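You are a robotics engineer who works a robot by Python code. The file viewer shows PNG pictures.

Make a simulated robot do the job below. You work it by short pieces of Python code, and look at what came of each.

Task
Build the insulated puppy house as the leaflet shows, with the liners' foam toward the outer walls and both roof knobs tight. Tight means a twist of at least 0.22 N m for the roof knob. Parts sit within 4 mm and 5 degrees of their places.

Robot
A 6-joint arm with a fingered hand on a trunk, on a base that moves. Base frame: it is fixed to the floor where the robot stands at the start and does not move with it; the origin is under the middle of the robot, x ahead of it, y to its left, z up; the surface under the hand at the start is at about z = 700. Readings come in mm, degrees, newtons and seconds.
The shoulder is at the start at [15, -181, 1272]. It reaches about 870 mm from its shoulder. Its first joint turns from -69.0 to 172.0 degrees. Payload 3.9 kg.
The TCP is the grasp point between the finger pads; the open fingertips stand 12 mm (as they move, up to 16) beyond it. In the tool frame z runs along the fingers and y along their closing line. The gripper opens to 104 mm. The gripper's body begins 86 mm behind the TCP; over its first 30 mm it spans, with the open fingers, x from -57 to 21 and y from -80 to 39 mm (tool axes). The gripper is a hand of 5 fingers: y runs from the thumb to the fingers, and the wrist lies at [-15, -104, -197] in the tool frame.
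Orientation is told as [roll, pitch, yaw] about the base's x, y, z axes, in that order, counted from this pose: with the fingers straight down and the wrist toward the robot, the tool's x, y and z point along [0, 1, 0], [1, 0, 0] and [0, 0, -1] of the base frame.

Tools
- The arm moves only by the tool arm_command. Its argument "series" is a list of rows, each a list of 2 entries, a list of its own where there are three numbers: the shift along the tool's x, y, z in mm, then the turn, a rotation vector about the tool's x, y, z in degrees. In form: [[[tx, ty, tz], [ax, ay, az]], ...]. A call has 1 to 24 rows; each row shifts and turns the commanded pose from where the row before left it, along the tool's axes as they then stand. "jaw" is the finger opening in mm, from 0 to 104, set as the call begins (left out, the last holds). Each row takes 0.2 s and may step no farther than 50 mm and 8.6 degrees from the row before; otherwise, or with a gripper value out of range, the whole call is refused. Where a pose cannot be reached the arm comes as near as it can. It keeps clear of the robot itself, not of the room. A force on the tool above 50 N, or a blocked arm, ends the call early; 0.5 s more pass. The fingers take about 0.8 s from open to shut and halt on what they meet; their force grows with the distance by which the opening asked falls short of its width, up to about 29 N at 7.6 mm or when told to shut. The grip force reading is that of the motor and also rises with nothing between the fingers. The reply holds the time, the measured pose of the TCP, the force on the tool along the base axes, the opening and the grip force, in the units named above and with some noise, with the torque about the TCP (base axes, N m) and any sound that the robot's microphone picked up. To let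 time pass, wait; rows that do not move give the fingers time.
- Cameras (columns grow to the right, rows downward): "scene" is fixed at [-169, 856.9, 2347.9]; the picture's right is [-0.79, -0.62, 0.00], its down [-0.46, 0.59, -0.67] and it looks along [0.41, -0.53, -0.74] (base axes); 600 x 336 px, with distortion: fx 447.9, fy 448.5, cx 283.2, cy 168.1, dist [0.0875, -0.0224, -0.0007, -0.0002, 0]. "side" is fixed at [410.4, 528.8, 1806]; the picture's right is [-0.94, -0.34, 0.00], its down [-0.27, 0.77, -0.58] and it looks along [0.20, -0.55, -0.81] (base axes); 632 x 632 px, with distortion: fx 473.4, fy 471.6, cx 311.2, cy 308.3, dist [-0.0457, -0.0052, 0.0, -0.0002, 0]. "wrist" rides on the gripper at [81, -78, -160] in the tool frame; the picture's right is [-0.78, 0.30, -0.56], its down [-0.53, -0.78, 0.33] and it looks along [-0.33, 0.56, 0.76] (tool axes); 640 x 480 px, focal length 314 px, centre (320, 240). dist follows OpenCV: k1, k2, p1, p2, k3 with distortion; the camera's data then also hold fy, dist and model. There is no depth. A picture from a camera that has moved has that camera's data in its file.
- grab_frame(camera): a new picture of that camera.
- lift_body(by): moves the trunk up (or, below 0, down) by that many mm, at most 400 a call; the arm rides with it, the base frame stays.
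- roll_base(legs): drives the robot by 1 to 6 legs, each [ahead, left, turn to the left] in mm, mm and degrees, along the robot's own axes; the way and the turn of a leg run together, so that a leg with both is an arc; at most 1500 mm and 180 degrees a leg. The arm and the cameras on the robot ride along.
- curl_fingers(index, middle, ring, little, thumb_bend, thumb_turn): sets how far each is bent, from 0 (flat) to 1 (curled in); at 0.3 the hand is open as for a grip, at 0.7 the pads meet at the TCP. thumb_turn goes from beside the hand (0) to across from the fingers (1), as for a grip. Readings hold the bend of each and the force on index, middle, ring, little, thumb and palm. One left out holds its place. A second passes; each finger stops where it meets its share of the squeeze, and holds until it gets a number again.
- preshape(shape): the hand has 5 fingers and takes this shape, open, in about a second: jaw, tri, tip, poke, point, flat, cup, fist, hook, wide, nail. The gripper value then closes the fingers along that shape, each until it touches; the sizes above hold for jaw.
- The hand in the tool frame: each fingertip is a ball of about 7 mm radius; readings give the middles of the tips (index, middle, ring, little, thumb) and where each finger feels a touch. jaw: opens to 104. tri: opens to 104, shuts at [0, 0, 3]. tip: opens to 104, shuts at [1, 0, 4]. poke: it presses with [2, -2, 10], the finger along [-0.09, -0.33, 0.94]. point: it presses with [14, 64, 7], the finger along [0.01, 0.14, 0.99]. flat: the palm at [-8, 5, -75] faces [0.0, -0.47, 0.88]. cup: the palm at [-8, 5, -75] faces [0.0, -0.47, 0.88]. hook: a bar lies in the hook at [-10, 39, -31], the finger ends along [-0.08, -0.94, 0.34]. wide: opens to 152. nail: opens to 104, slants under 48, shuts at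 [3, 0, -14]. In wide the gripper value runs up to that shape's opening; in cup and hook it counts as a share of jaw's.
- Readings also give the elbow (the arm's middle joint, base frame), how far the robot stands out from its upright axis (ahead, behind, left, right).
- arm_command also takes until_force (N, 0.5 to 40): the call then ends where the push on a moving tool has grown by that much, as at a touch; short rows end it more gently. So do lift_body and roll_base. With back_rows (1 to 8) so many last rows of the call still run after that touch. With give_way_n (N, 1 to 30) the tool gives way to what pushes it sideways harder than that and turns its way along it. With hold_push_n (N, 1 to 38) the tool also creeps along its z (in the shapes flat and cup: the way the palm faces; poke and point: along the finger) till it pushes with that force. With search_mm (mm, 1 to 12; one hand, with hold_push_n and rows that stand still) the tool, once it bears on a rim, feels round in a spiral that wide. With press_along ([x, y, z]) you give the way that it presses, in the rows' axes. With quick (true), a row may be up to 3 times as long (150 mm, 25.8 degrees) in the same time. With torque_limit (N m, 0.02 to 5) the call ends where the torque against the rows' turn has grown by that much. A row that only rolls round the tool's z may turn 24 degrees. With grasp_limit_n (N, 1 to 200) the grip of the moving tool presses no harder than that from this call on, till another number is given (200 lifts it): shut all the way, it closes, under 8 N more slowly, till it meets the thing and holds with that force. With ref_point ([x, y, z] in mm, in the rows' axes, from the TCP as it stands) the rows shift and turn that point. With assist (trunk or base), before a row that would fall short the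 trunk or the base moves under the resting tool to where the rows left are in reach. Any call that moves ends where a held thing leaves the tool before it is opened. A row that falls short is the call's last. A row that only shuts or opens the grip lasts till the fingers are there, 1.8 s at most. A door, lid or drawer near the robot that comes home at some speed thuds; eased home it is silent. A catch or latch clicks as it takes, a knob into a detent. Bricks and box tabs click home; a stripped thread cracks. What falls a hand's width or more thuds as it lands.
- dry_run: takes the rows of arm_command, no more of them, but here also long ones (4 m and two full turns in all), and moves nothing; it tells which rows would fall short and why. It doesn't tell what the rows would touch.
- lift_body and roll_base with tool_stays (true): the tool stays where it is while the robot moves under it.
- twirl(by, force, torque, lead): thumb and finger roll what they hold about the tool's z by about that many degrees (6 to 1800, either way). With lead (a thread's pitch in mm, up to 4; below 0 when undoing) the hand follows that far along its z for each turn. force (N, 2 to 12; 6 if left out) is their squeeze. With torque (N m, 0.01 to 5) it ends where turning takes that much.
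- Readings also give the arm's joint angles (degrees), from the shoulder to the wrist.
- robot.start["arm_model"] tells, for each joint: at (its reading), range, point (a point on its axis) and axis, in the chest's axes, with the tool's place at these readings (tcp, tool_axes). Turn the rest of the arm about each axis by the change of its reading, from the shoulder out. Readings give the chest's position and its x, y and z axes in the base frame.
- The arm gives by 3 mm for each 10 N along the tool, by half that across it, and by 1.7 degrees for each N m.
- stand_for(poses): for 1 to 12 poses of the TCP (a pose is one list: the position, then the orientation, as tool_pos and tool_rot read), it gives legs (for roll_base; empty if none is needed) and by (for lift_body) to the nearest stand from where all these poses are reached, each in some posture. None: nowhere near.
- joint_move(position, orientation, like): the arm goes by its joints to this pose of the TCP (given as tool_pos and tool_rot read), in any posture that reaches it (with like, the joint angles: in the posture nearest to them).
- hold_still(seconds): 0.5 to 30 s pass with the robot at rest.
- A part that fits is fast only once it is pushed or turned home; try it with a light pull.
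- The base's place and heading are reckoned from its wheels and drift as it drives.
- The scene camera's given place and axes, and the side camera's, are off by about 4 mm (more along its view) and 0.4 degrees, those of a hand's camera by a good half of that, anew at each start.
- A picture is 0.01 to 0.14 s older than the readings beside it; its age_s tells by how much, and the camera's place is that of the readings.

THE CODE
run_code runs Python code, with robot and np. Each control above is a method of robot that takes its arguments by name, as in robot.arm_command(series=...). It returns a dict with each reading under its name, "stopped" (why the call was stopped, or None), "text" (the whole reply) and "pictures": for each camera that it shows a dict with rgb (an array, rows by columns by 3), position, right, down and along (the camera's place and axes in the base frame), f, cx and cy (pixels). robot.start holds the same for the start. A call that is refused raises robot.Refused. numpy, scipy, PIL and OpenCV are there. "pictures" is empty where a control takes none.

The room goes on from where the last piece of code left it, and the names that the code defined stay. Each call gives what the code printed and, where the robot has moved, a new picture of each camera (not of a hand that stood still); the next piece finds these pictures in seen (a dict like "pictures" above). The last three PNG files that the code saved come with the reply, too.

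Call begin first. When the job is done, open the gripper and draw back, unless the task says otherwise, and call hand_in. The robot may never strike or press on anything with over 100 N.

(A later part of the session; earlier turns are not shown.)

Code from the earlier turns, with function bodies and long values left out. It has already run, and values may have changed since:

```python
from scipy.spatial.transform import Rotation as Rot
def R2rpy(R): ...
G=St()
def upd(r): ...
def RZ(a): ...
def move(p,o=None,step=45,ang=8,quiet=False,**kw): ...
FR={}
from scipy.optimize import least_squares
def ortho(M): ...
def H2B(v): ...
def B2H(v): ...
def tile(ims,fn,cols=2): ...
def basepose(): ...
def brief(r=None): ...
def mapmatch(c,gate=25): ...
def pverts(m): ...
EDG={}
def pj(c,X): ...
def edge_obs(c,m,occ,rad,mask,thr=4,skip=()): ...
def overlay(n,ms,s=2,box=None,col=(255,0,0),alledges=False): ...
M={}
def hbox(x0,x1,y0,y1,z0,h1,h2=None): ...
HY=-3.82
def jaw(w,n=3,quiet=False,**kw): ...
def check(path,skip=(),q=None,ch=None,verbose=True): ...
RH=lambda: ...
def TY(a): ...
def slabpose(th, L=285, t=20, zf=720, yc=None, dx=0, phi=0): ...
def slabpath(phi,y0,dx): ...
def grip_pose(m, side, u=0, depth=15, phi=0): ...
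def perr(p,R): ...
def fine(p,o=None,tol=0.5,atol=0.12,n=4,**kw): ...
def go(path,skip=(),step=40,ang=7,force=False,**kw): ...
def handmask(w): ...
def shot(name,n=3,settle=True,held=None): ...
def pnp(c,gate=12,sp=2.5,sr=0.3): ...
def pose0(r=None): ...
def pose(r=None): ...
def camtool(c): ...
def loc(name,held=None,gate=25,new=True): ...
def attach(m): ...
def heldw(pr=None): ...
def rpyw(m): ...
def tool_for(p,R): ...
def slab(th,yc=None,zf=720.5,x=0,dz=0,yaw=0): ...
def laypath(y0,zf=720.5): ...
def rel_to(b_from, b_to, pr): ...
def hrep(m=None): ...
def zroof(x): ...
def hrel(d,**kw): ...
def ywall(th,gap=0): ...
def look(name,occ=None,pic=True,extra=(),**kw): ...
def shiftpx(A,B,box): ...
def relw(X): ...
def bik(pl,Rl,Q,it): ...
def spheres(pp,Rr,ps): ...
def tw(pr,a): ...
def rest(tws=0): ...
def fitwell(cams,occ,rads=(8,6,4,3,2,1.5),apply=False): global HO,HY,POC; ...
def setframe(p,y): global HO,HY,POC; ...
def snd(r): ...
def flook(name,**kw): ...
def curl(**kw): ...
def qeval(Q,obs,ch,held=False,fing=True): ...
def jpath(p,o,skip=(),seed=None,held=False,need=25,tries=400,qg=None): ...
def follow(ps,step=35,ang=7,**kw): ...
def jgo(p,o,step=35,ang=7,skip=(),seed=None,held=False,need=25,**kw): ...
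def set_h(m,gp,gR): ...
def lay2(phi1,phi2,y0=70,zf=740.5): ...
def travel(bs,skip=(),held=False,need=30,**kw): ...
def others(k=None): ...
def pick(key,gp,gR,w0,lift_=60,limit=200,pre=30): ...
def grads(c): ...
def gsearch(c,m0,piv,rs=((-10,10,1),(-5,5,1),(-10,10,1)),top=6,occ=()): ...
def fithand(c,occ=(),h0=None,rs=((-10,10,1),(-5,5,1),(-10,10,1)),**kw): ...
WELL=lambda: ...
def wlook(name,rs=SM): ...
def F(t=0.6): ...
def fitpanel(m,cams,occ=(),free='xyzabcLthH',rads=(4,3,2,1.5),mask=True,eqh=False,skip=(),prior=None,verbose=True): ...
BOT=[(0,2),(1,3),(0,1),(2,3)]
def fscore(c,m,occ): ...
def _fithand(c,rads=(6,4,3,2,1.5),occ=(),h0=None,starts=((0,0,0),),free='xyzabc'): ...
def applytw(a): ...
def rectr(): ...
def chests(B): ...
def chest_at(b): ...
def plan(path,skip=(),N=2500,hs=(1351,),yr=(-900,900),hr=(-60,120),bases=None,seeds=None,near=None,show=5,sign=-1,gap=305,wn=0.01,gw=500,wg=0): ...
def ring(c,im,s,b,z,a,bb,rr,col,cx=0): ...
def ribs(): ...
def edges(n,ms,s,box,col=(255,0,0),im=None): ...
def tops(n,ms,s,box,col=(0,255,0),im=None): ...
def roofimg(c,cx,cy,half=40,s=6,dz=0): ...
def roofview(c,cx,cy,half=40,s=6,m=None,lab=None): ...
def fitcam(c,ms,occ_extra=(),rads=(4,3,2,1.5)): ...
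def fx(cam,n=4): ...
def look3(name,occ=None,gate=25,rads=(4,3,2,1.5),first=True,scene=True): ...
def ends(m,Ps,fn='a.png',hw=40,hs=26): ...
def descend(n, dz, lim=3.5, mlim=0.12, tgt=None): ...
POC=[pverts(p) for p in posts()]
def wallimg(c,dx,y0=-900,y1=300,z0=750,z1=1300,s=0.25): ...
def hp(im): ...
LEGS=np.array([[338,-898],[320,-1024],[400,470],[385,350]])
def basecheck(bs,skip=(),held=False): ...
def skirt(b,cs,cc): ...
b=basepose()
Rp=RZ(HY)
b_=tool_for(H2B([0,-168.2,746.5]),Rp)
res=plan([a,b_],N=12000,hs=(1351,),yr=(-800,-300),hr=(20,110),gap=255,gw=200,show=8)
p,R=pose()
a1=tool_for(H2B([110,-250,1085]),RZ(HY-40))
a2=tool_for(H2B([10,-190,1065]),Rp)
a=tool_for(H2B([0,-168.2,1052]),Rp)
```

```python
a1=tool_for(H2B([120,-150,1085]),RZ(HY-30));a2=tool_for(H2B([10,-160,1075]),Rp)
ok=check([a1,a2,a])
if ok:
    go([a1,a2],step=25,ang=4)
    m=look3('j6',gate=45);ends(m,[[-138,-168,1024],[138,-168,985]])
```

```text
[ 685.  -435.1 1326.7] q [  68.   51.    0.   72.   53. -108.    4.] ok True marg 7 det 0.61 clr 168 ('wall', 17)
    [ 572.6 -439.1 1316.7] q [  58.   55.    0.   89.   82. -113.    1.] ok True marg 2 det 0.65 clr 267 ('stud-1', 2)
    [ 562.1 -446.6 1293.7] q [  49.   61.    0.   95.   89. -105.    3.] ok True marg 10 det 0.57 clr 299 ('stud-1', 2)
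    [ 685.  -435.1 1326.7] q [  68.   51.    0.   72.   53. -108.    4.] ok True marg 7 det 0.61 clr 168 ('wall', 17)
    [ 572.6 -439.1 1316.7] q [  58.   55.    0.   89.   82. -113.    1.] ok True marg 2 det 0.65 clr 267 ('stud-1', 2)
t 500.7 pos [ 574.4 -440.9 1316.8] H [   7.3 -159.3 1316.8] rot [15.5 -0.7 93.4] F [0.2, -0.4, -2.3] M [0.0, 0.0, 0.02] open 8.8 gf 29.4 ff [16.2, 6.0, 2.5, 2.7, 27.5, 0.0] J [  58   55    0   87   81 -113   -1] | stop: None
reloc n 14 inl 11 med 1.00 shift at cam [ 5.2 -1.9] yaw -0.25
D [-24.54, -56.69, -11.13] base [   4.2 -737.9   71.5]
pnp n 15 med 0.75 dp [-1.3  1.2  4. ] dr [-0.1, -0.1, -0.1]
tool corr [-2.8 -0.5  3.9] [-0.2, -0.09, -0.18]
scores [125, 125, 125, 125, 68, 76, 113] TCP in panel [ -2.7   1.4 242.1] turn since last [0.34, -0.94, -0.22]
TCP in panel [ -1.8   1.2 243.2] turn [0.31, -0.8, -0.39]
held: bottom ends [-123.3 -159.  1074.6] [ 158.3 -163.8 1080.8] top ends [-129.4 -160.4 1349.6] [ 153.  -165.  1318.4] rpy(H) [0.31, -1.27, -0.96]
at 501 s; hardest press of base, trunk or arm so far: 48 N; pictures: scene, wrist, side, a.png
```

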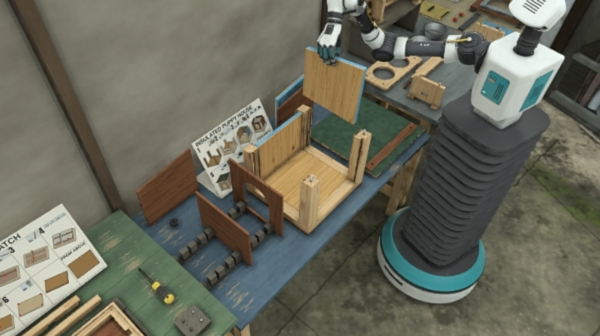

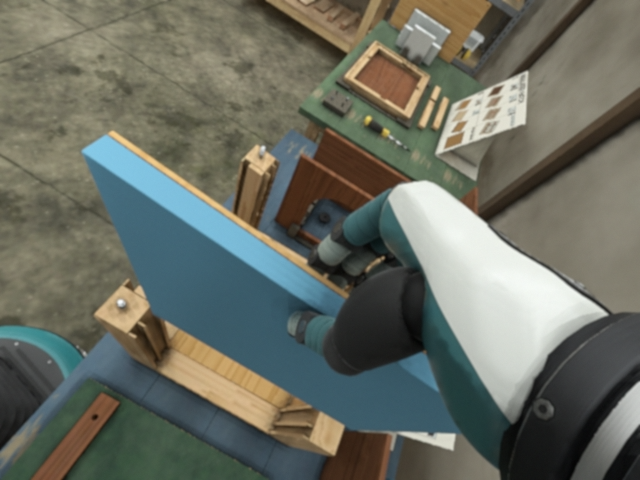

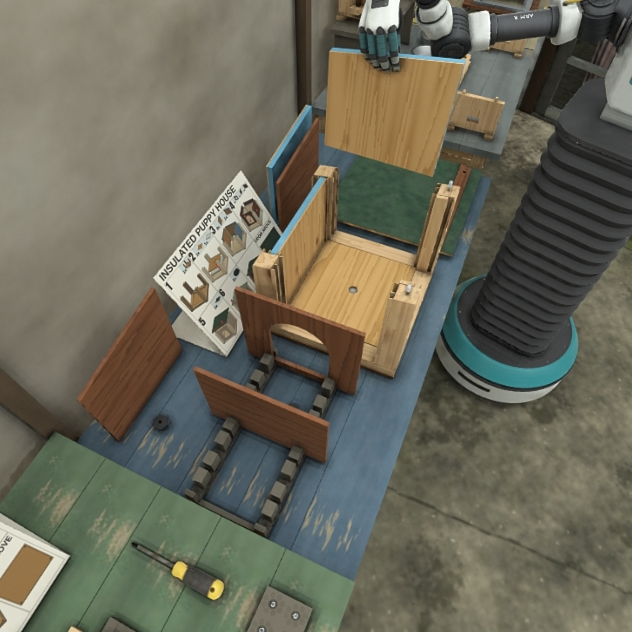

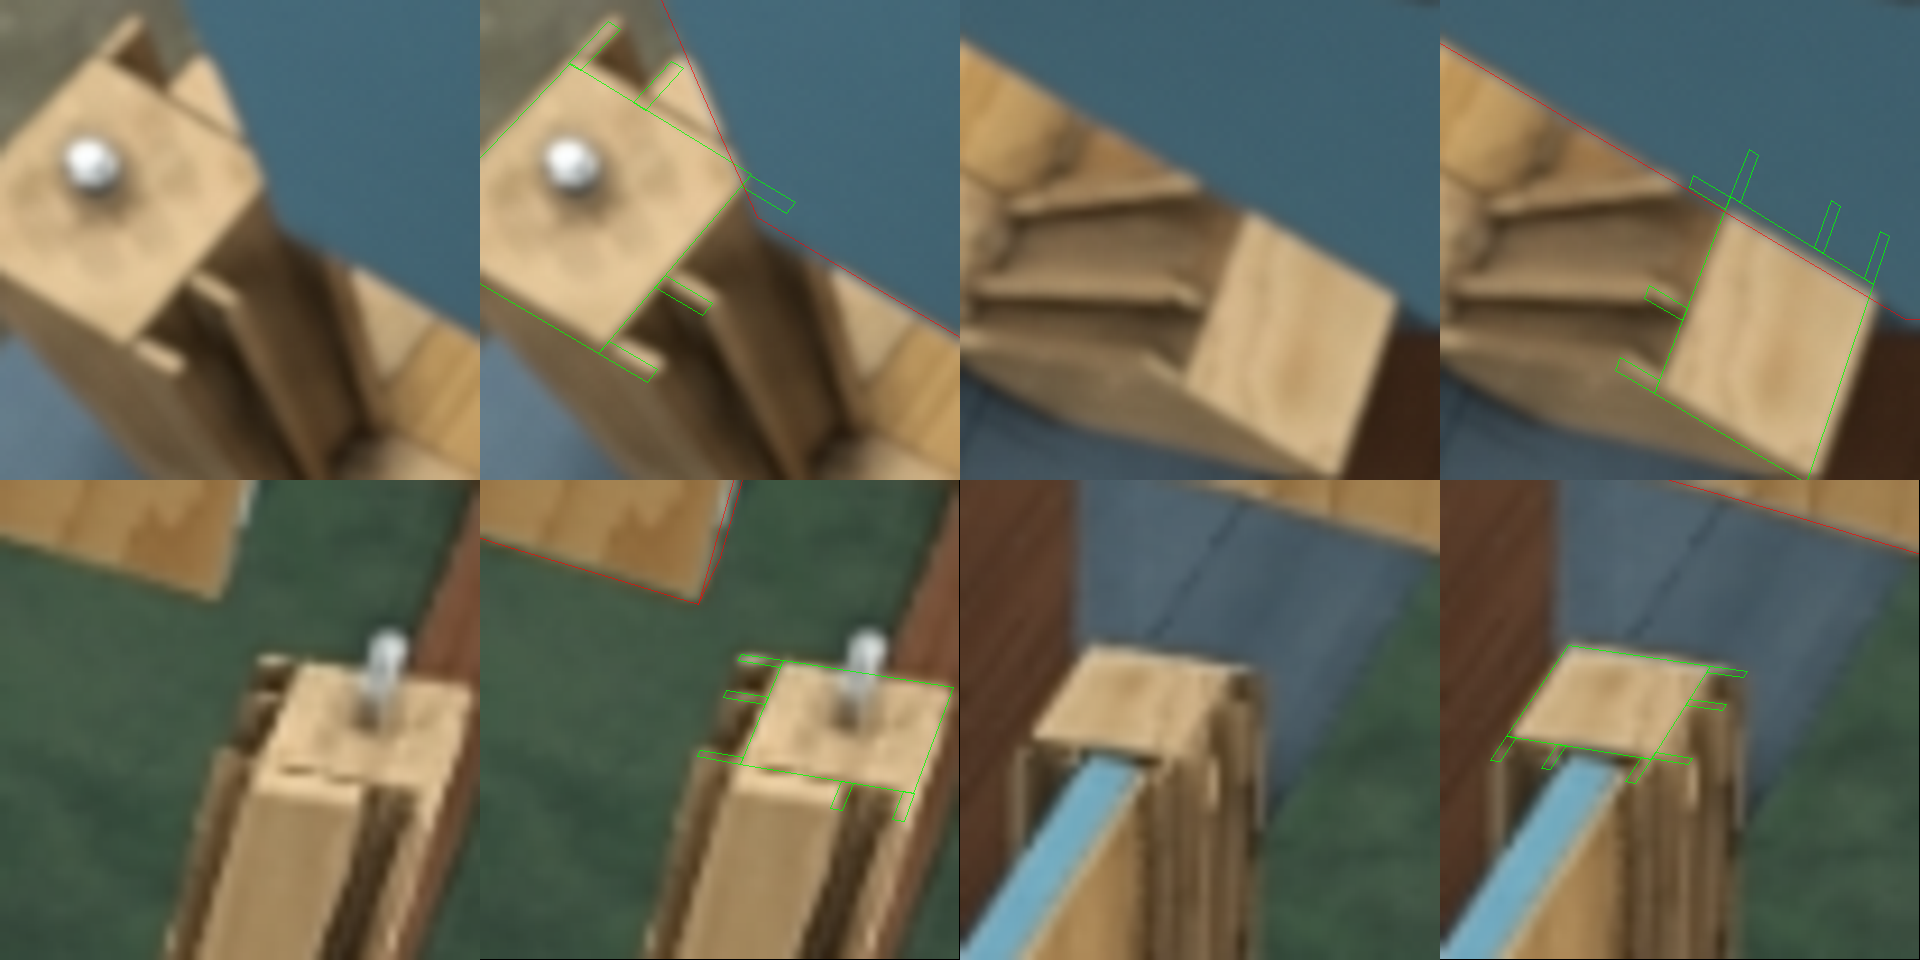

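```python
def postbodies():
    out=[]
    for sx in(-1,1):
        for sy in(-1,1):
            xs=sorted([sx*144.2,sx*189.3]);ys=sorted([sy*153.8,sy*199.0]);out.append(hbox(xs[0],xs[1],ys[0],ys[1],746.5,zroof(xs[0]),zroof(xs[1])))
    return out
TOPE=[e for e in EDG if min(e)>=4];print(EDG,TOPE)
def framefit(c,occ=(),rads=(4,3,2,1.5),sift=True):
    p0,R0_=c['raw'];R0_=ortho(R0_);PB=postbodies()
    X,uv=mapmatch(c,6) if sift else (np.zeros((0,3)),np.zeros((0,2)))
    Rc=ortho(np.array([c['right'],c['down'],c['along']]));x=np.r_[c['position']-p0,np.degrees(Rot.from_matrix(Rc.T@R0_).as_rotvec())]
    def app(x):
        c1={k:c[k] for k in('rgb','f','cx','cy','sm') if k in c};c1['position']=p0+x[:3];c1['right'],c1['down'],c1['along']=R0_@Rot.from_rotvec(np.radians(x[3:])).as_matrix().T;return c1
    nont=[e for e in EDG if e not in TOPE]
    for rad in rads:
        c1=app(x);ob=[]
        for i,m in enumerate(PB):
            oc=[pverts(mm) for j,mm in enumerate(PB) if j!=i]+list(occ)
            o=edge_obs(c1,m,oc,rad,c.get('mask'),skip=nont)
            if len(o):
                V=pverts(m);a=V[o[:,0].astype(int)];b=V[o[:,1].astype(int)];P=a+o[:,2:3]*(b-a);Hh=np.array([B2H(q) for q in P])
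                k=~((Hh[:,0]<0)&(np.abs(Hh[:,1])<155)&(Hh[:,0]>-174))
                ob.append(np.c_[P,o[:,3:8]][k])
        o=np.vstack(ob)
        def f(x):
            c1=app(x)
            return np.r_[((pj(c1,o[:,:3])-o[:,3:5])*o[:,5:7]).sum(1)*o[:,7],(0.35*(pj(c1,X)-uv)).ravel() if len(X) else [],0.5*x[:3]/2.5,0.5*x[3:]/.3]
        s=least_squares(f,x,loss='cauchy',f_scale=.5);x=s.x
    print('framefit n',len(o),len(X),'med %.2f'%np.median(np.abs(s.fun[:len(o)])),x[:3],x[3:].round(2).tolist())
    c1=app(x)
    for k in('position','right','down','along'): c[k]=c1[k]
    p,R=camtool(c);c['tool']=(p,R);pz,Ra=pose0();G.dp=p-pz;G.dR=R@Ra.T
def look3(name,occ=None,gate=25,rads=(4,3,2,1.5),first=True,scene=True,ff=False,new=True):
    occ=POC if occ is None else occ
    if new:
        c=loc(name,held=heldw(),gate=gate);G.c3=[c,fx('side',3)]+([fx('scene',3)] if scene else [])
    else: c=FR[name]
    if ff:
        h=heldw(camtool(c));h['d']=h['d']+[6,6,3,3];h['p']=h['p']-[0,0,3]
        framefit(c,[pverts(h)]+[pverts(mm) for k,mm in M.items() if k in('door','br')])
    h0=G.h
    if first: m=fithand(c,occ=occ,rs=((-4,4,1),(-4,4,1),(-4,4,1)))
    else: m=heldw(camtool(c))
    p,R=camtool(c)
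    m=fitpanel(m,G.c3,occ=occ,free='xyzabc',rads=rads[1:] if first else rads,skip=G.skip,verbose=False)
    G.h={'p':R.T@(m['p']-p),'R':R.T@m['R'],'d':m['d'].copy()}
    print('TCP in panel',G.h['R'].T@(-G.h['p']),'turn',np.degrees(Rot.from_matrix(h0['R'].T@G.h['R']).as_rotvec()).round(2).tolist());hrep(m);return m
m=look3('j6',ff=True,new=False)
a=tool_for(H2B([0,-168.2,1034]),Rp)
go([a],step=12,until_force=4);fine(*a,n=2,tol=.8,atol=.25)
m=look3('j7',ff=True);ends(m,[[-138,-168,1024],[138,-168,985]])
```

```text
{(0, 2): [0, 2], (2, 4): [0, 3], (4, 6): [0, 4], (0, 6): [0, 5], (1, 3): [1, 2], (3, 5): [1, 3], (5, 7): [1, 4], (1, 7): [1, 5], (0, 1): [2, 5], (2, 3): [2, 3], (4, 5): [3, 4], (6, 7): [4, 5]} [(4, 6), (5, 7), (4, 5), (6, 7)]
framefit n 61 14 med 0.19 [-1.7 -0.5 -0.1] [-0.01, -0.06, -0.02]
scores [125, 125, 125, 102, 93, 91, 125] TCP in panel [ -2.7   1.4 242.1] turn since last [0.03, -0.14, 0.17]
TCP in panel [ -3.1   1.9 240.8] turn [0.11, 0.03, 0.23]
held: bottom ends [-123.  -161.  1073.1] [ 158.7 -164.2 1079. ] top ends [-128.7 -163.4 1348.2] [ 153.8 -166.2 1316.5] rpy(H) [0.5, -1.19, -0.65]
    [ 563.6 -447.2 1274.8] q [  45.   62.    0.   95.   90. -102.    2.] ok True marg 7 det 0.57 clr 287 ('stud-1', 17)
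t 504.1 pos [ 563.  -445.4 1274.9] H [  -3.8 -164.5 1274.9] rot [17.  -0.4 93.7] F [0.7, 0.2, -3.0] M [0.0, 0.03, -0.01] open 8.8 gf 29.5 ff [15.5, 6.9, 2.9, 1.4, 26.8, 0.0] J [  47   60    0   93   88 -104    0] | stop: None
fine err [ 0.2 -0.4  0.7] [-0.04, -0.06, -0.07] F [-0.1, 0.1, -1.5]
reloc n 19 inl 16 med 0.60 shift at cam [-0.   1.2] yaw -0.07
D [-24.01, -54.82, -11.19] base [   4.  -736.1   71.4]
pnp n 18 med 0.45 dp [-1.   0.4  4.8] dr [-0.04, -0.06, -0.07]
tool corr [-3.2 -2.1  4.7] [-0.07, -0.01, -0.05]
framefit n 54 17 med 0.22 [-2.2  0.2 -0.2] [-0.04, -0.09, 0.04]
scores [124, 124, 124, 124, 88, 88, 78] TCP in panel [ -3.    1.3 242.6] turn since last [-0.18, 0.19, 0.38]
TCP in panel [ -3.2   1.8 240.9] turn [-0.08, 0.37, 0.39]
held: bottom ends [-144.1 -168.3 1034. ] [ 137.7 -165.7 1031.8] top ends [-141.9 -168.3 1309.1] [ 139.6 -165.7 1269.4] rpy(H) [-0.01, 0.45, 0.53]
at 506 s; hardest press of base, trunk or arm so far: 48 N; pictures: scene, wrist, side, a.png
```

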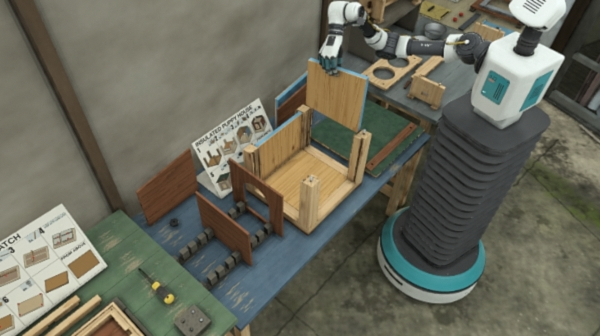

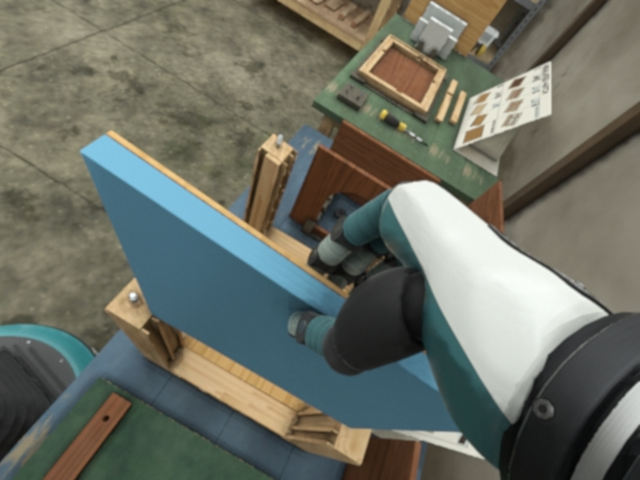

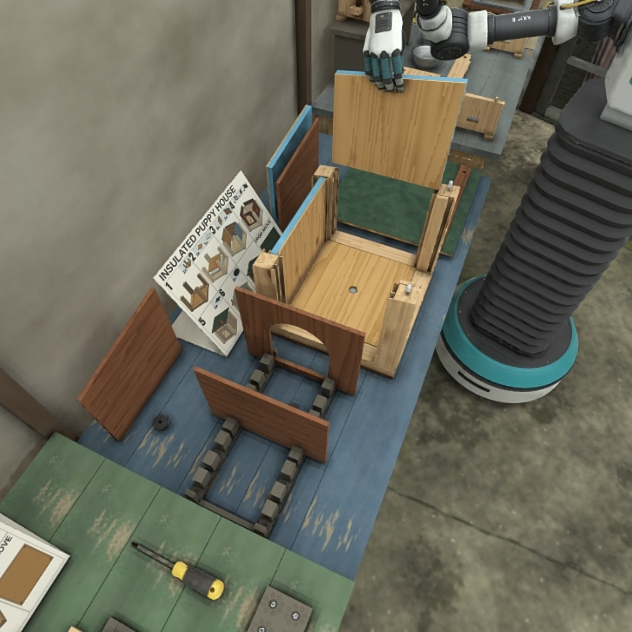

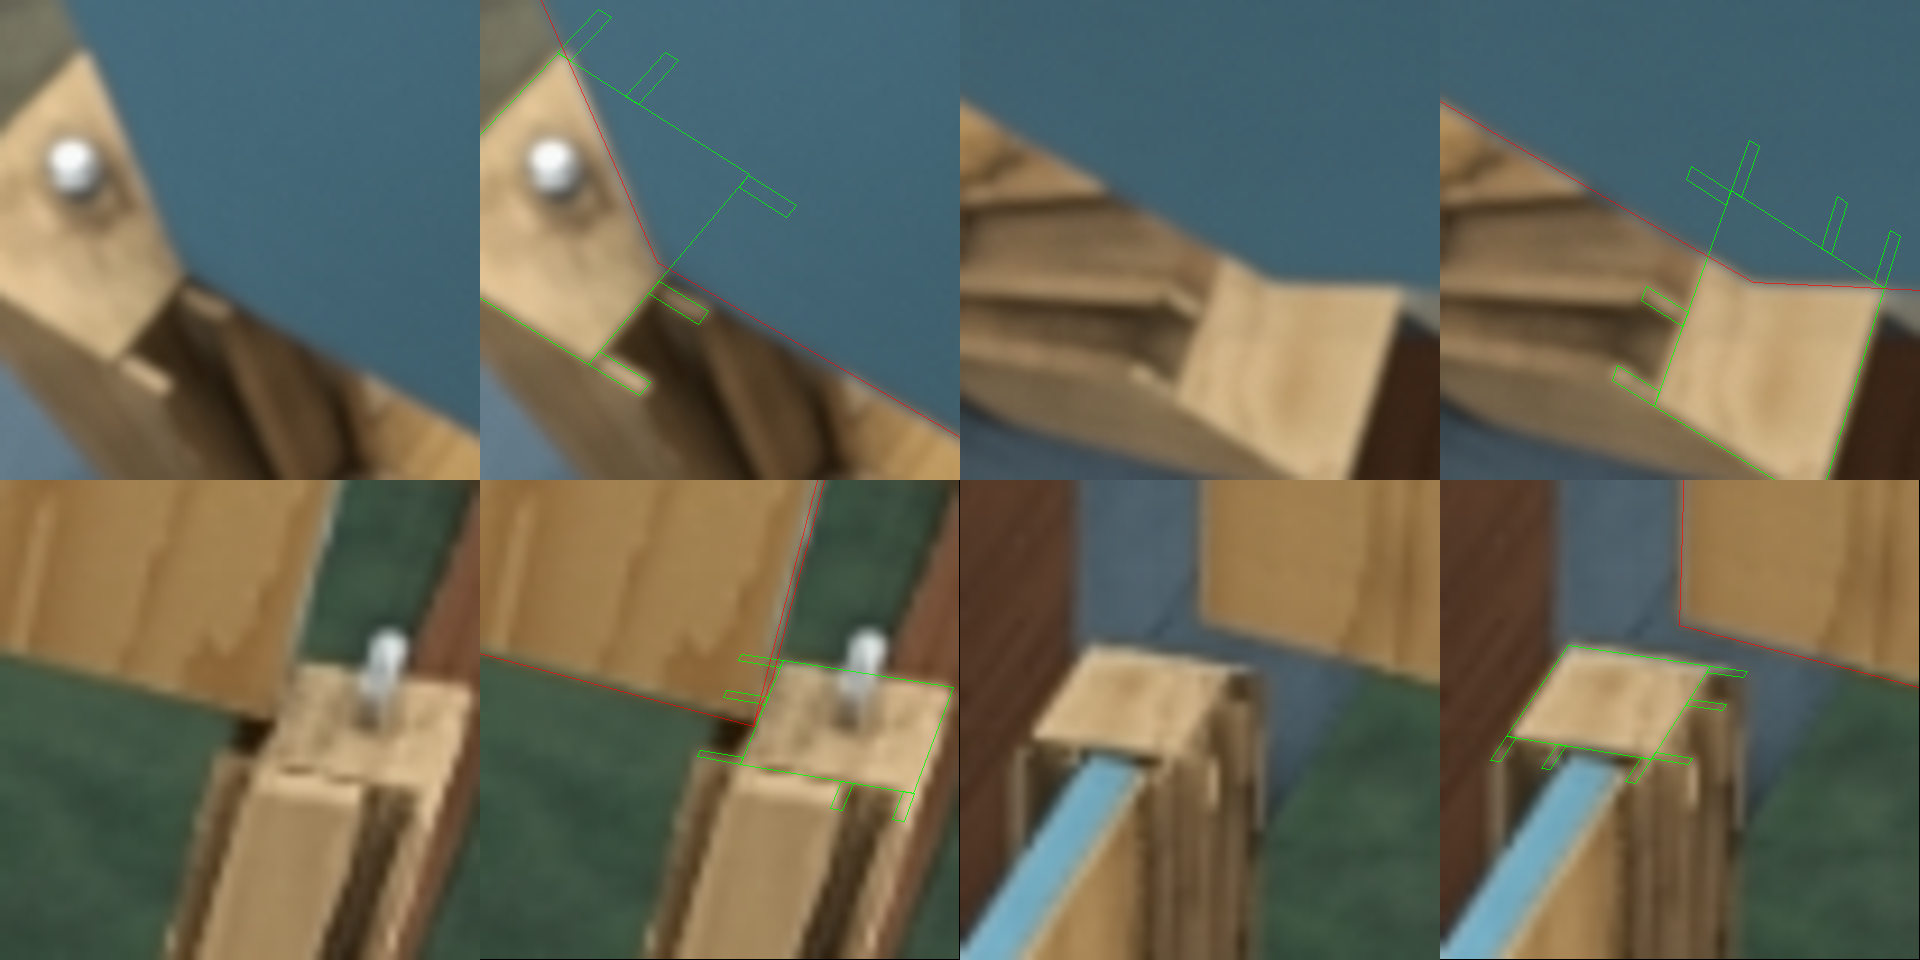

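```python
a=tool_for(H2B([1,-167.6,1030]),RZ(HY-0.1))
move(*a,step=8,until_force=4);fine(*a,n=2,tol=.8,atol=.25);hrep()
descend(4,5,tgt=a)
m=look3('j8',ff=True);ends(m,[[-138,-168,1024],[138,-168,985]])
```

```text
t 506.6 pos [ 566.3 -445.3 1269.3] H [  -0.5 -164.2 1269.3] rot [16.3 -0.3 93.4] F [0.5, 0.1, -1.2] M [0.01, -0.05, 0.0] open 8.8 gf 28.9 ff [15.4, 6.9, 2.9, 1.5, 26.7, 0.0] J [  46   61    0   93   88 -103    0] | stop: None
fine err [-1.2  1.1 -1.9] [0.15, -0.04, -0.13] F [-0.2, -0.3, -1.5]
held: bottom ends [-138.8 -169.3 1032. ] [ 143.  -169.1 1031.9] top ends [-138.6 -168.5 1307.1] [ 143.1 -168.5 1269.5] rpy(H) [-0.15, 0.03, 0.03]
z 1267.6 bot [-141.3 -168.5 1026.7] [ 140.5 -168.3 1026.6] F [0.2, -0.3, -1.6] M [0.0, -0.02, 0.02] 
z 1262.8 bot [-139.2 -164.8 1021.9] [ 142.6 -167.1 1021.8] F [-0.1, -0.6, -1.0] M [0.0, 0.0, 0.0] 
z 1258.1 bot [-140.3 -167.4 1017.4] [ 141.4 -167.2 1016.8] F [-0.7, 0.5, -2.0] M [0.03, 0.02, 0.01] 
z 1253.0 bot [-139.6 -167.  1011.9] [ 142.2 -166.3 1012.1] F [-0.5, 0.1, -2.1] M [0.01, 0.0, 0.0] 
reloc n 18 inl 12 med 0.94 shift at cam [0.5 0.5] yaw -0.05
D [-23.14, -53.89, -11.24] base [   4.3 -735.2   71.4]
pnp n 17 med 0.60 dp [0.6 0.1 8.5] dr [-0.03, 0.05, -0.14]
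tool corr [-2.3 -1.7  7.7] [-0.24, -0.04, -0.15]
framefit n 56 17 med 0.18 [-2.4 -0.8  0.9] [0.02, -0.08, 0.04]
scores [122, 123, 123, 105, 123, 89, 89] TCP in panel [ -2.1   1.3 242.4] turn since last [-0.33, 0.11, -0.67]
TCP in panel [ -2.7   1.7 240.9] turn [-0.24, 0.27, -0.57]
held: bottom ends [-140.6 -166.6 1012.7] [ 141.2 -169.1 1012.3] top ends [-140.1 -165.7 1287.8] [ 141.6 -168.3 1249.9] rpy(H) [-0.2, 0.09, -0.5]
at 512 s; hardest press of base, trunk or arm so far: 48 N; pictures: scene, wrist, side, a.png
```

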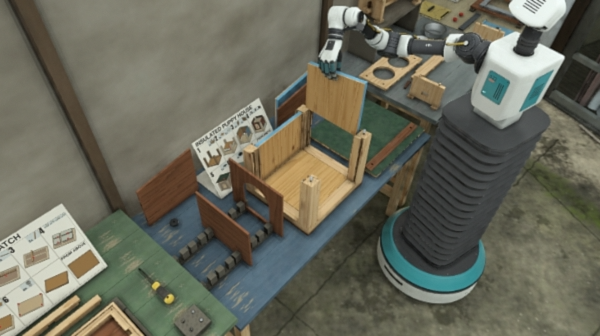

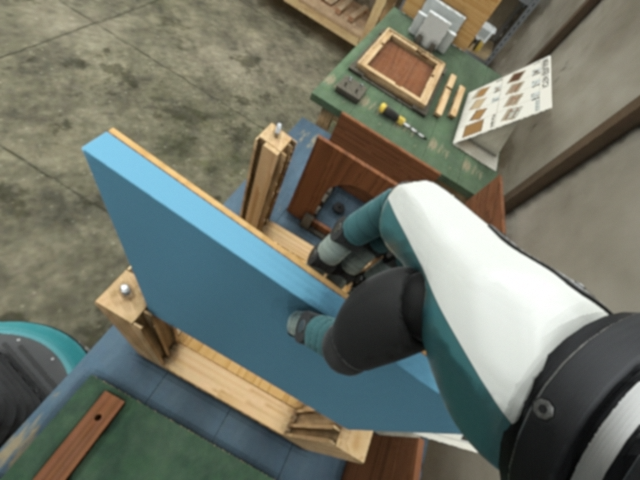

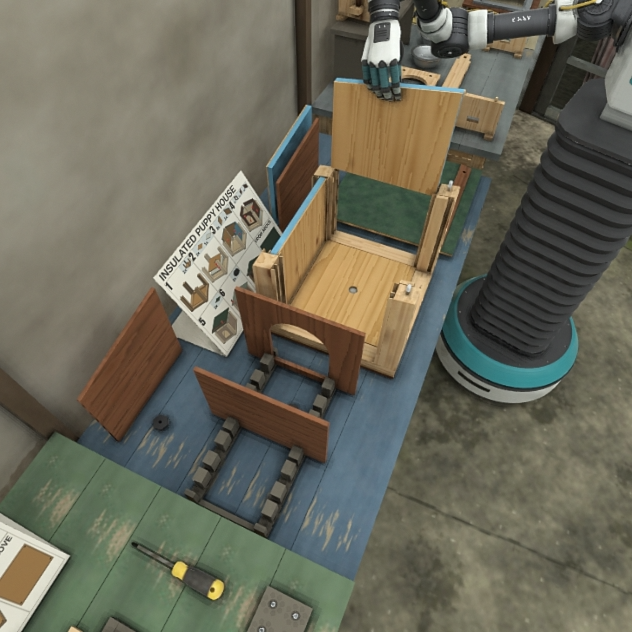

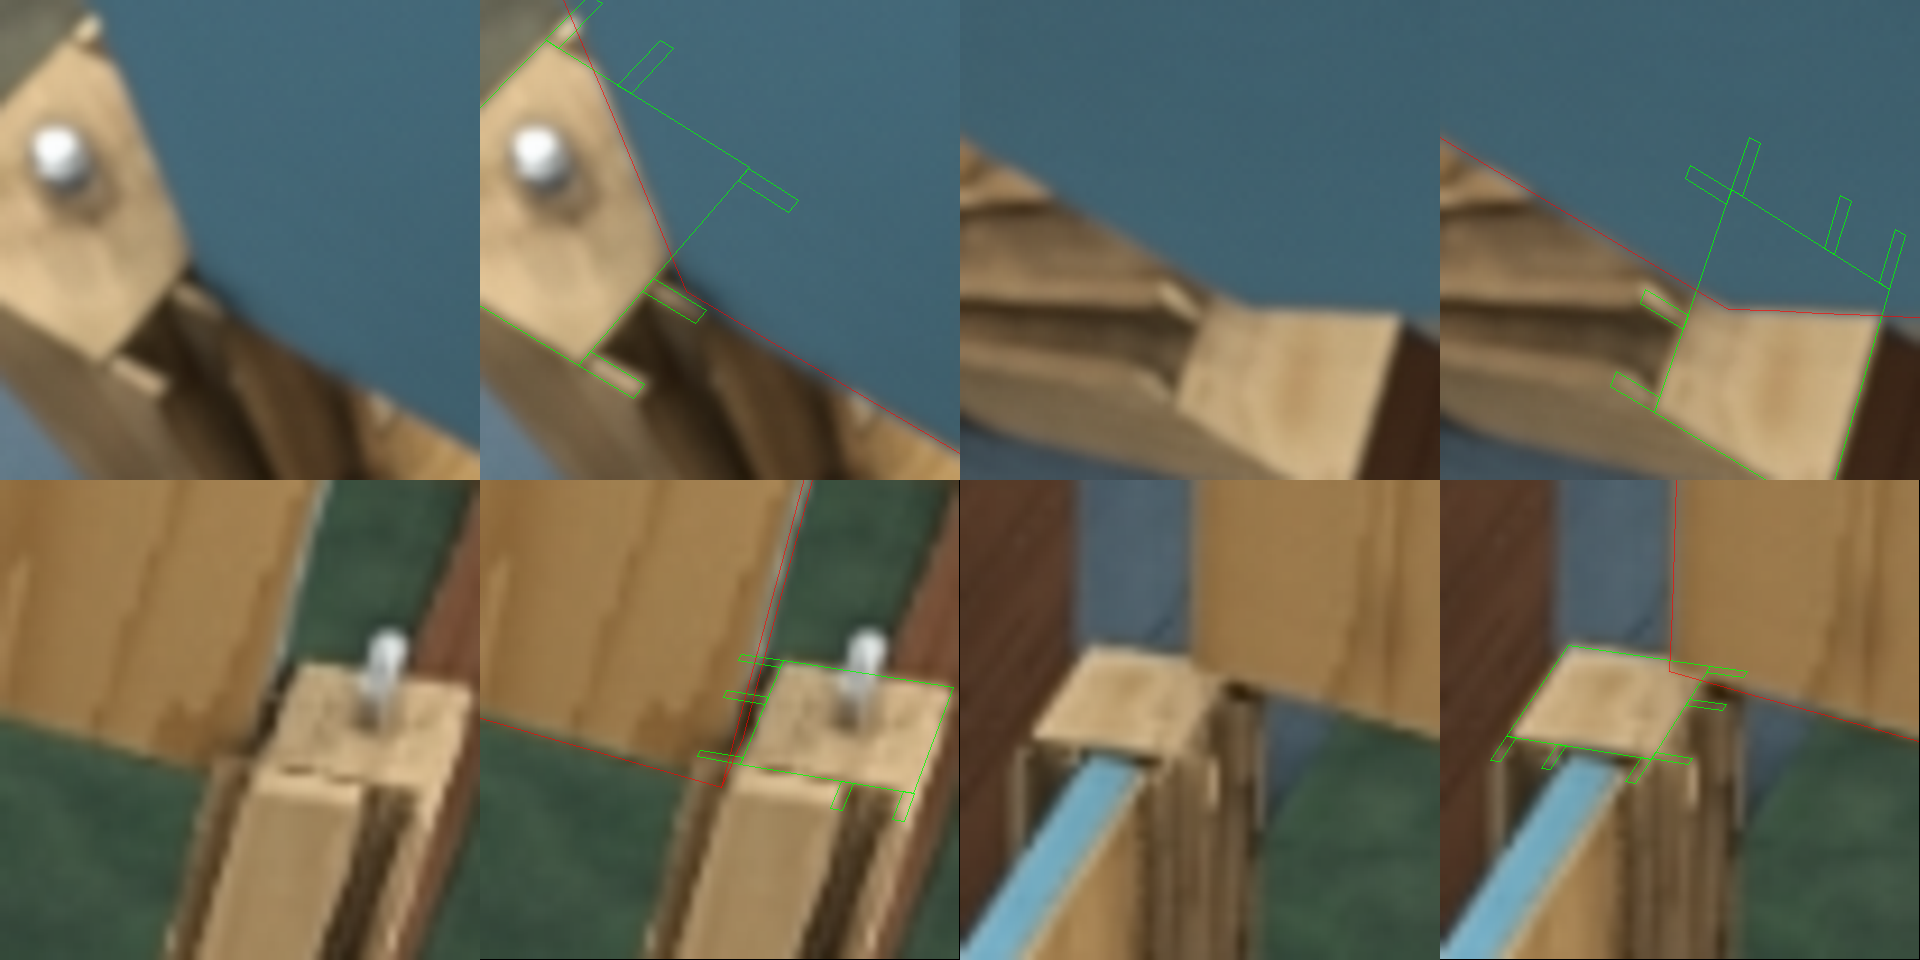

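```python
a=tool_for(H2B([-0.5,-167.6,994]),RZ(HY))
move(*a,step=6,until_force=4);fine(*a,n=1,tol=1.2,atol=.3);hrep()
descend(4,6,tgt=a)
m=look3('j9',ff=True);ends(m,[[-138,-168,1024],[138,-168,985]])
```

```text
t 512.9 pos [ 562.4 -446.7 1234.2] H [  -4.3 -165.9 1234.2] rot [16.2 -0.3 93.8] F [-0.4, -0.3, -2.1] M [0.01, -0.03, 0.04] open 8.7 gf 29.1 ff [15.8, 6.0, 2.8, 1.7, 26.1, 0.0] J [ 38  64   0  95  91 -95  -2] | stop: None
fine err [-2.   0.2 -0.2] [-0.03, 0.28, 0.11] F [-0.7, -0.1, -2.2]
held: bottom ends [-138.2 -167.2  993.5] [ 143.6 -167.8  994.9] top ends [-139.5 -167.5 1268.6] [ 142.4 -168.  1232.5] rpy(H) [0.05, -0.28, -0.11]
z 1229.0 bot [-142.4 -166.8  987.4] [ 139.4 -167.8  988.8] F [-0.3, -0.5, -1.2] M [0.0, -0.01, -0.01] 
z 1222.0 bot [-143.9 -167.1  982.6] [ 137.9 -167.   979.5] F [0.1, -0.7, -2.2] M [0.0, 0.01, 0.04] 
z 1218.1 bot [-140.3 -168.5  977.2] [ 141.5 -169.   977.2] F [0.2, 0.7, -2.5] M [0.01, 0.01, 0.04] 
z 1212.6 bot [-141.1 -169.3  971.5] [ 140.7 -169.8  971.9] F [-0.5, 0.1, -1.8] M [0.03, 0.0, 0.02] 
reloc n 22 inl 13 med 1.08 shift at cam [-1.1 -2.8] yaw 0.23
D [-26.14, -58.97, -11.01] base [   4.  -740.2   71.6]
pnp n 21 med 0.35 dp [0.4 3.4 6.4] dr [-0.33, 0.06, -0.02]
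tool corr [-2.3  3.4  3.8] [-0.32, -0.01, -0.02]
framefit n 54 20 med 0.18 [-2.4  0.5  1.8] [-0.08, -0.1, -0.14]
scores [118, 118, 119, 118, 92, 66, 76] TCP in panel [ -2.6   1.3 242.5] turn since last [-0.04, -0.23, -0.04]
TCP in panel [ -3.1   1.8 241. ] turn [0.04, -0.02, 0.01]
held: bottom ends [-142.  -167.7  971.1] [ 139.7 -167.8  971. ] top ends [-142.  -168.5 1246.2] [ 139.8 -168.6 1208.6] rpy(H) [0.18, 0.01, -0.03]
at 518 s; hardest press of base, trunk or arm so far: 48 N; pictures: scene, wrist, side, a.png
```

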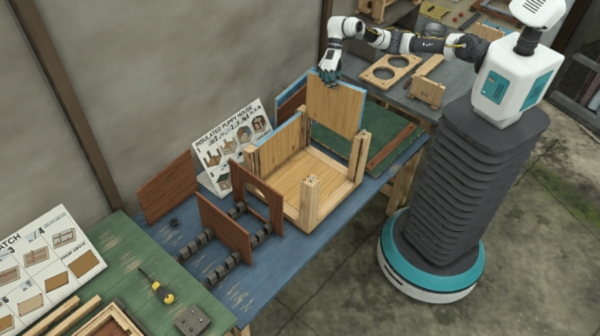

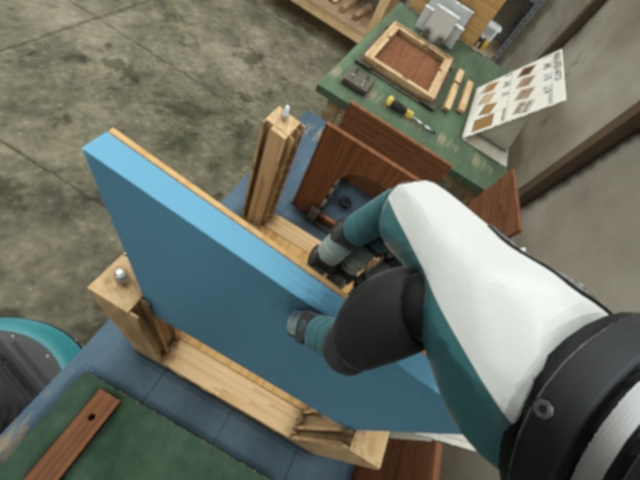

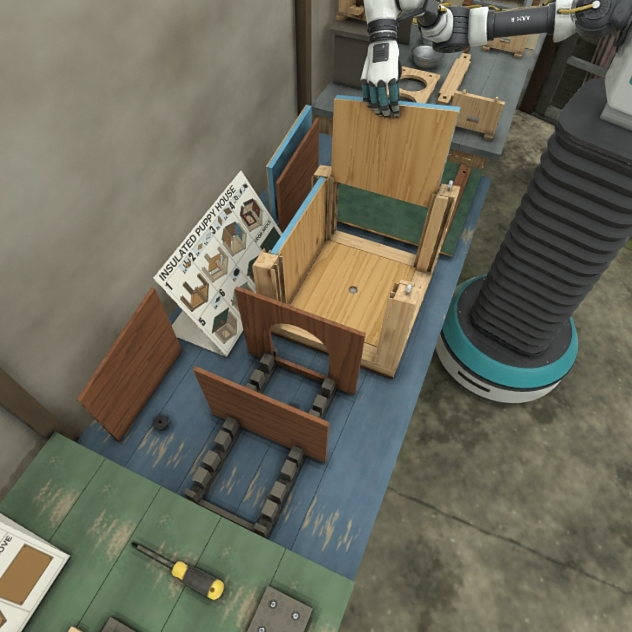

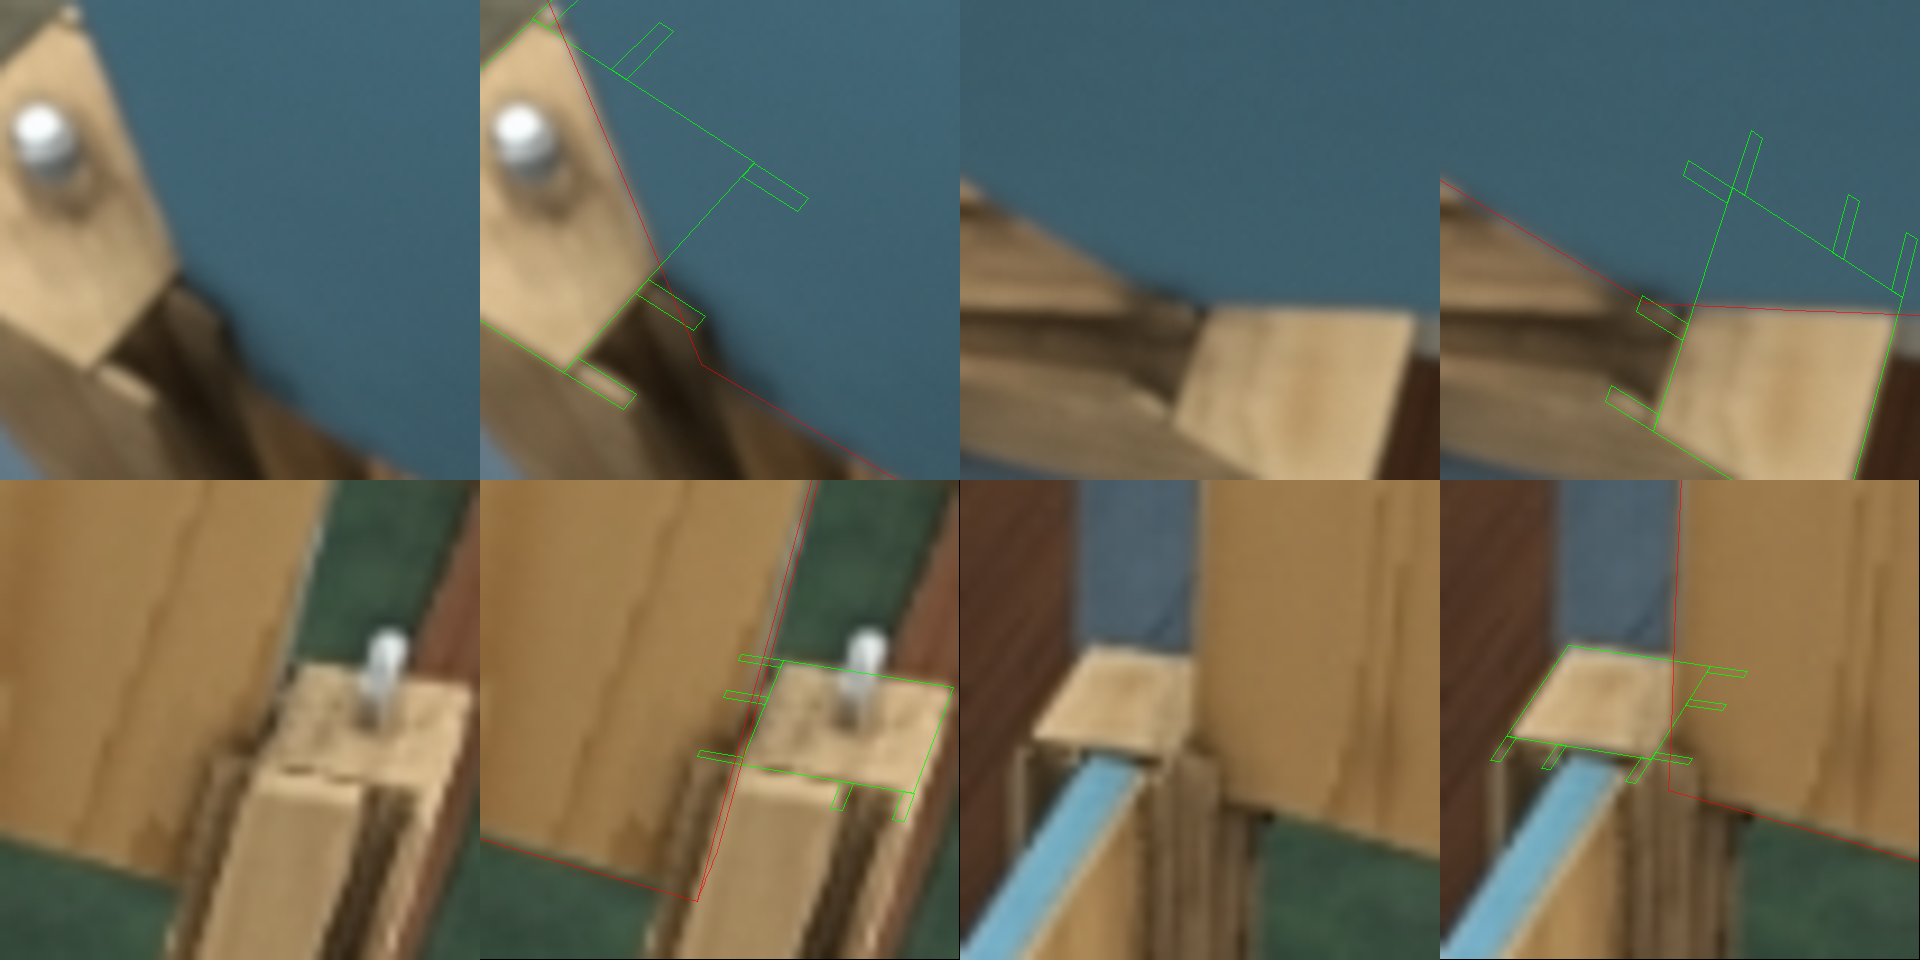

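```python
def botz(): return pverts(heldw())[:4,2].mean()
def slide(a,zend=746.5,dz=25,lim=6,touch=True):
    tp=a[0].copy();ns=0
    for i in range(25):
        rem=botz()-zend
        if not touch and rem<1.5: return True
        st=min(dz,rem-(6 if touch else 0)) if (rem>10 or not touch) else rem+5
        p,R=pose();r=move(np.r_[tp[:2],p[2]-st],a[1],step=9 if rem>10 else 3,until_force=lim,quiet=True)
        r2=upd(robot.hold_still(seconds=0.5));f=RZ(G.D[2])@np.array(r2['mean force'])
        V=[B2H(v) for v in pverts(heldw())]
        print('bot',np.mean(V[:2],0),np.mean(V[2:4],0),'F',f,'M',r2['moment'],'STOP' if r['stopped'] else '')
        tp[:2]+=np.clip(np.where(np.abs(f[:2])>0.8,f[:2]*0.5,0),-1.5,1.5)
        if r['stopped']:
            ns+=1
            if botz()-zend<3: return True
            if ns>2: return False
    return False
_snd=snd
def snd(r):
    if r.get('stopped') and 'as much as was asked' in str(r['stopped']):
        import io,contextlib
        b=io.StringIO()
        with contextlib.redirect_stdout(b): _snd(r)
        for l in b.getvalue().splitlines():
            if 'as much as was asked' not in l: print(l)
    else: _snd(r)
a=tool_for(H2B([0,-168,971]),RZ(HY))
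check([tool_for(H2B([0,-168,746]),RZ(HY))])
print(slide(a));brief()
```

```text
[ 563.6 -447.1  987. ] q [ 10.  55.   0.  90.  82. -70. -20.] ok True marg 31 det 0.46 clr 82 ('post2', 14)
bot [-140.4 -167.8  946.4] [ 141.4 -167.5  946.3] F [ 0.1  0.4 -2.1] M [0.07, 0.01, 0.01] 
bot [-140.6 -169.1  918.6] [ 141.2 -166.9  919.8] F [ 0.  0. -2.] M [0.01, 0.02, -0.03] 
bot [-141.1 -166.7  894.5] [ 140.7 -166.9  895.2] F [-0.4  0.1 -2.1] M [0.0, 0.01, -0.01] 
bot [-142.1 -165.6  870. ] [ 139.7 -167.2  868.3] F [ 0.3  2.3 -0.5] M [0.02, -0.01, 0.06] 
bot [-139.3 -168.1  845.9] [ 142.5 -168.3  845.9] F [0.9 2.5 0.6] M [0.06, 0.04, 0.04] 
bot [-141.6 -167.6  820.5] [ 140.2 -167.2  820.6] F [-0.1 -0.  -2.2] M [-0.01, -0.02, 0.02] 
bot [-141.  -165.3  797.7] [ 140.8 -165.   797.2] F [-3.  -0.5 -0.7] M [-0.03, 0.02, -0.02] 
bot [-141.5 -166.2  769.8] [ 140.3 -165.4  769.9] F [-0.7 -1.5 -1.1] M [-0.02, 0.01, 0.05] 
bot [-141.2 -164.1  752.6] [ 140.5 -164.7  753.5] F [-0.  -0.6 -2.3] M [0.01, 0.04, 0.05] 
bot [-141.7 -166.4  746.6] [ 140.1 -166.   747.4] F [-0.7  0.2  0.2] M [0.01, -0.03, 0.02] STOP
True
t 537.6 pos [ 562.3 -444.   987.9] H [  -4.6 -163.2  987.9] rot [16.  -0.2 93.9] F [-0.8, 0.3, 0.2] M [0.01, -0.03, 0.02] open 9.1 gf 29.0 ff [16.1, 5.9, 3.2, 2.6, 27.8, 0.0] J [ 13  53   0  87  81 -73 -21] | stop: None
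at 538 s; hardest press of base, trunk or arm so far: 48 N; pictures: scene, wrist, side
```

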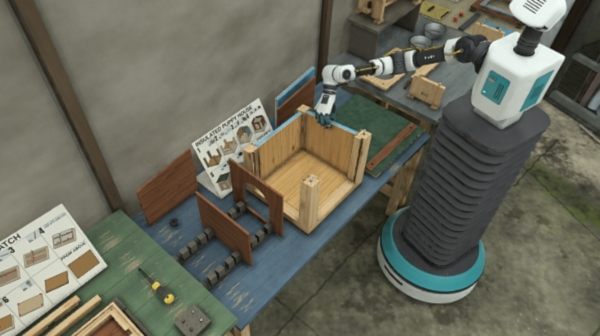

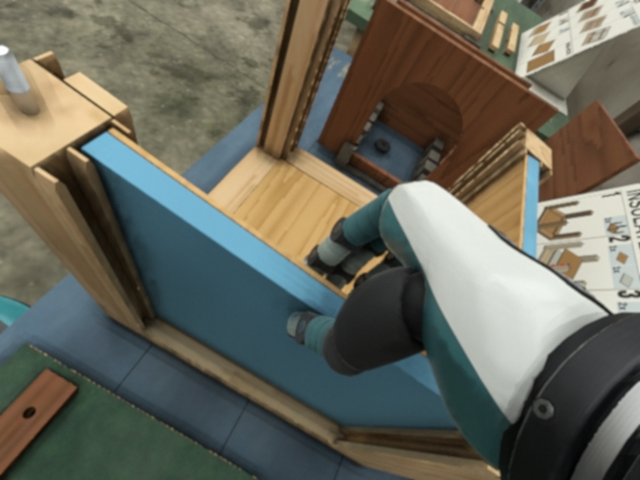

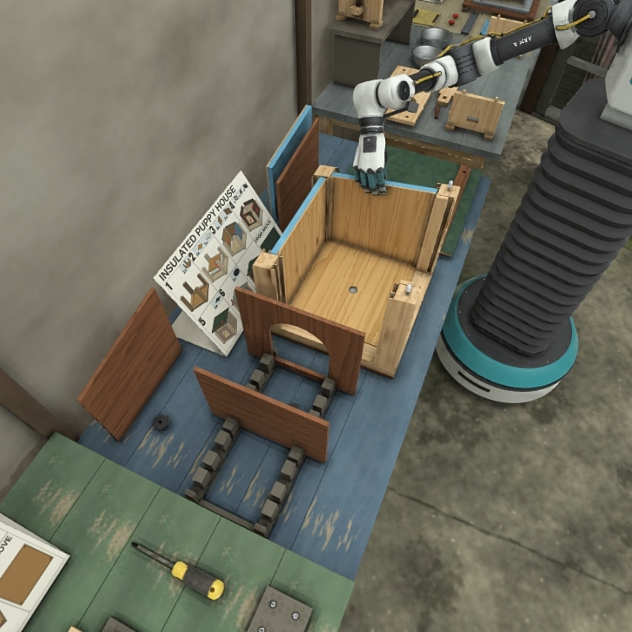

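```python
mh=heldw()
jaw(40,5)
go([(pose()[0]+[0,0,60],pose()[1])],step=15,until_force=5)
go([(pose()[0]+[0,0,90],pose()[1])],step=25)
M['l3F']={'p':H2B([0,-168.2,746.5]),'R':RZ(HY),'d':np.array([281,20,275,237.])}
c=loc('j10');framefit(c);G.c3=[c,fx('side',3),fx('scene',3)]
m=fitpanel(M['l3F'],G.c3,occ=POC,free='yzb',rads=(3,2,1.5),skip=BOT);hrep(m)
overlay('j10',[m],1.6).save('a.png')
tile([roofview(c,-160,-165,35,6),roofview(c,160,-165,35,6),roofview(G.c3[1],-160,-165,35,6),roofview(G.c3[1],160,-165,35,6)],'b.png',4)
```

```text
t 539.6 pos [ 562.7 -443.8  987.3] H [  -4.2 -163.   987.3] rot [16.  -0.2 93.7] F [0.3, 0.2, 0.0] M [0.0, 0.02, 0.02] open 40.9 gf 0.2 ff [0.1, 0.0, 0.1, 0.0, 0.0, 0.1] J [ 13  53   0  87  81 -73 -21] | stop: None
    [ 562.7 -443.8 1047.3] q [ 13.  60.   0.  95.  85. -73. -13.] ok True marg 42 det 0.58 clr 97 ('post2', 17)
t 542.4 pos [ 563.9 -443.9 1047.2] H [  -3.  -162.9 1047.2] rot [16.  -0.2 93.7] F [1.1, -0.2, 0.1] M [-0.01, 0.02, 0.02] open 40.9 gf 0.0 ff [0.0, 0.1, 0.1, 0.1, 0.0, 0.1] J [ 15  59   0  92  85 -74 -15] | stop: None
    [ 563.9 -443.9 1137.2] q [ 20.  66.   0.  98.  91. -79.  -6.] ok True marg 36 det 0.47 clr 131 ('post2', 17)
t 543.7 pos [ 562.4 -443.2 1136.6] H [  -4.6 -162.4 1136.6] rot [16.  -0.2 93.7] F [-0.3, 0.0, -0.5] M [-0.02, 0.02, 0.0] open 40.9 gf 0.1 ff [0.0, 0.1, 0.1, 0.1, 0.0, 0.0] J [ 22  65   0  96  90 -81  -8] | stop: None
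reloc n 23 inl 16 med 0.80 shift at cam [-0.5  1.5] yaw -0.13
D [-25.64, -56.17, -11.14] base [   3.  -737.4   71.5]
pnp n 21 med 0.56 dp [1.  0.3 2.3] dr [-0.02, 0.11, -0.0]
tool corr [-1.  -1.7  1.8] [-0.09, 0.14, 0.09]
framefit n 73 21 med 0.23 [-0.7 -0.5  1. ] [0.01, -0.05, -0.11]
fit n 256 med 0.13 p [ 566.6 -449.1  746.8] rpy [-0.0, 0.3, -4.08] d [281.  20. 275. 237.] sd {'y': 0.1, 'z': 0.2, 'b': 0.4}
held: bottom ends [-140.5 -168.   747.5] [ 140.5 -168.   746.1] top ends [-139.1 -168.  1022.5] [ 141.7 -168.   983.1] rpy(H) [0.0, 0.3, 0.0]
at 544 s; hardest press of base, trunk or arm so far: 48 N; pictures: scene, wrist, side, a.png, b.png
```

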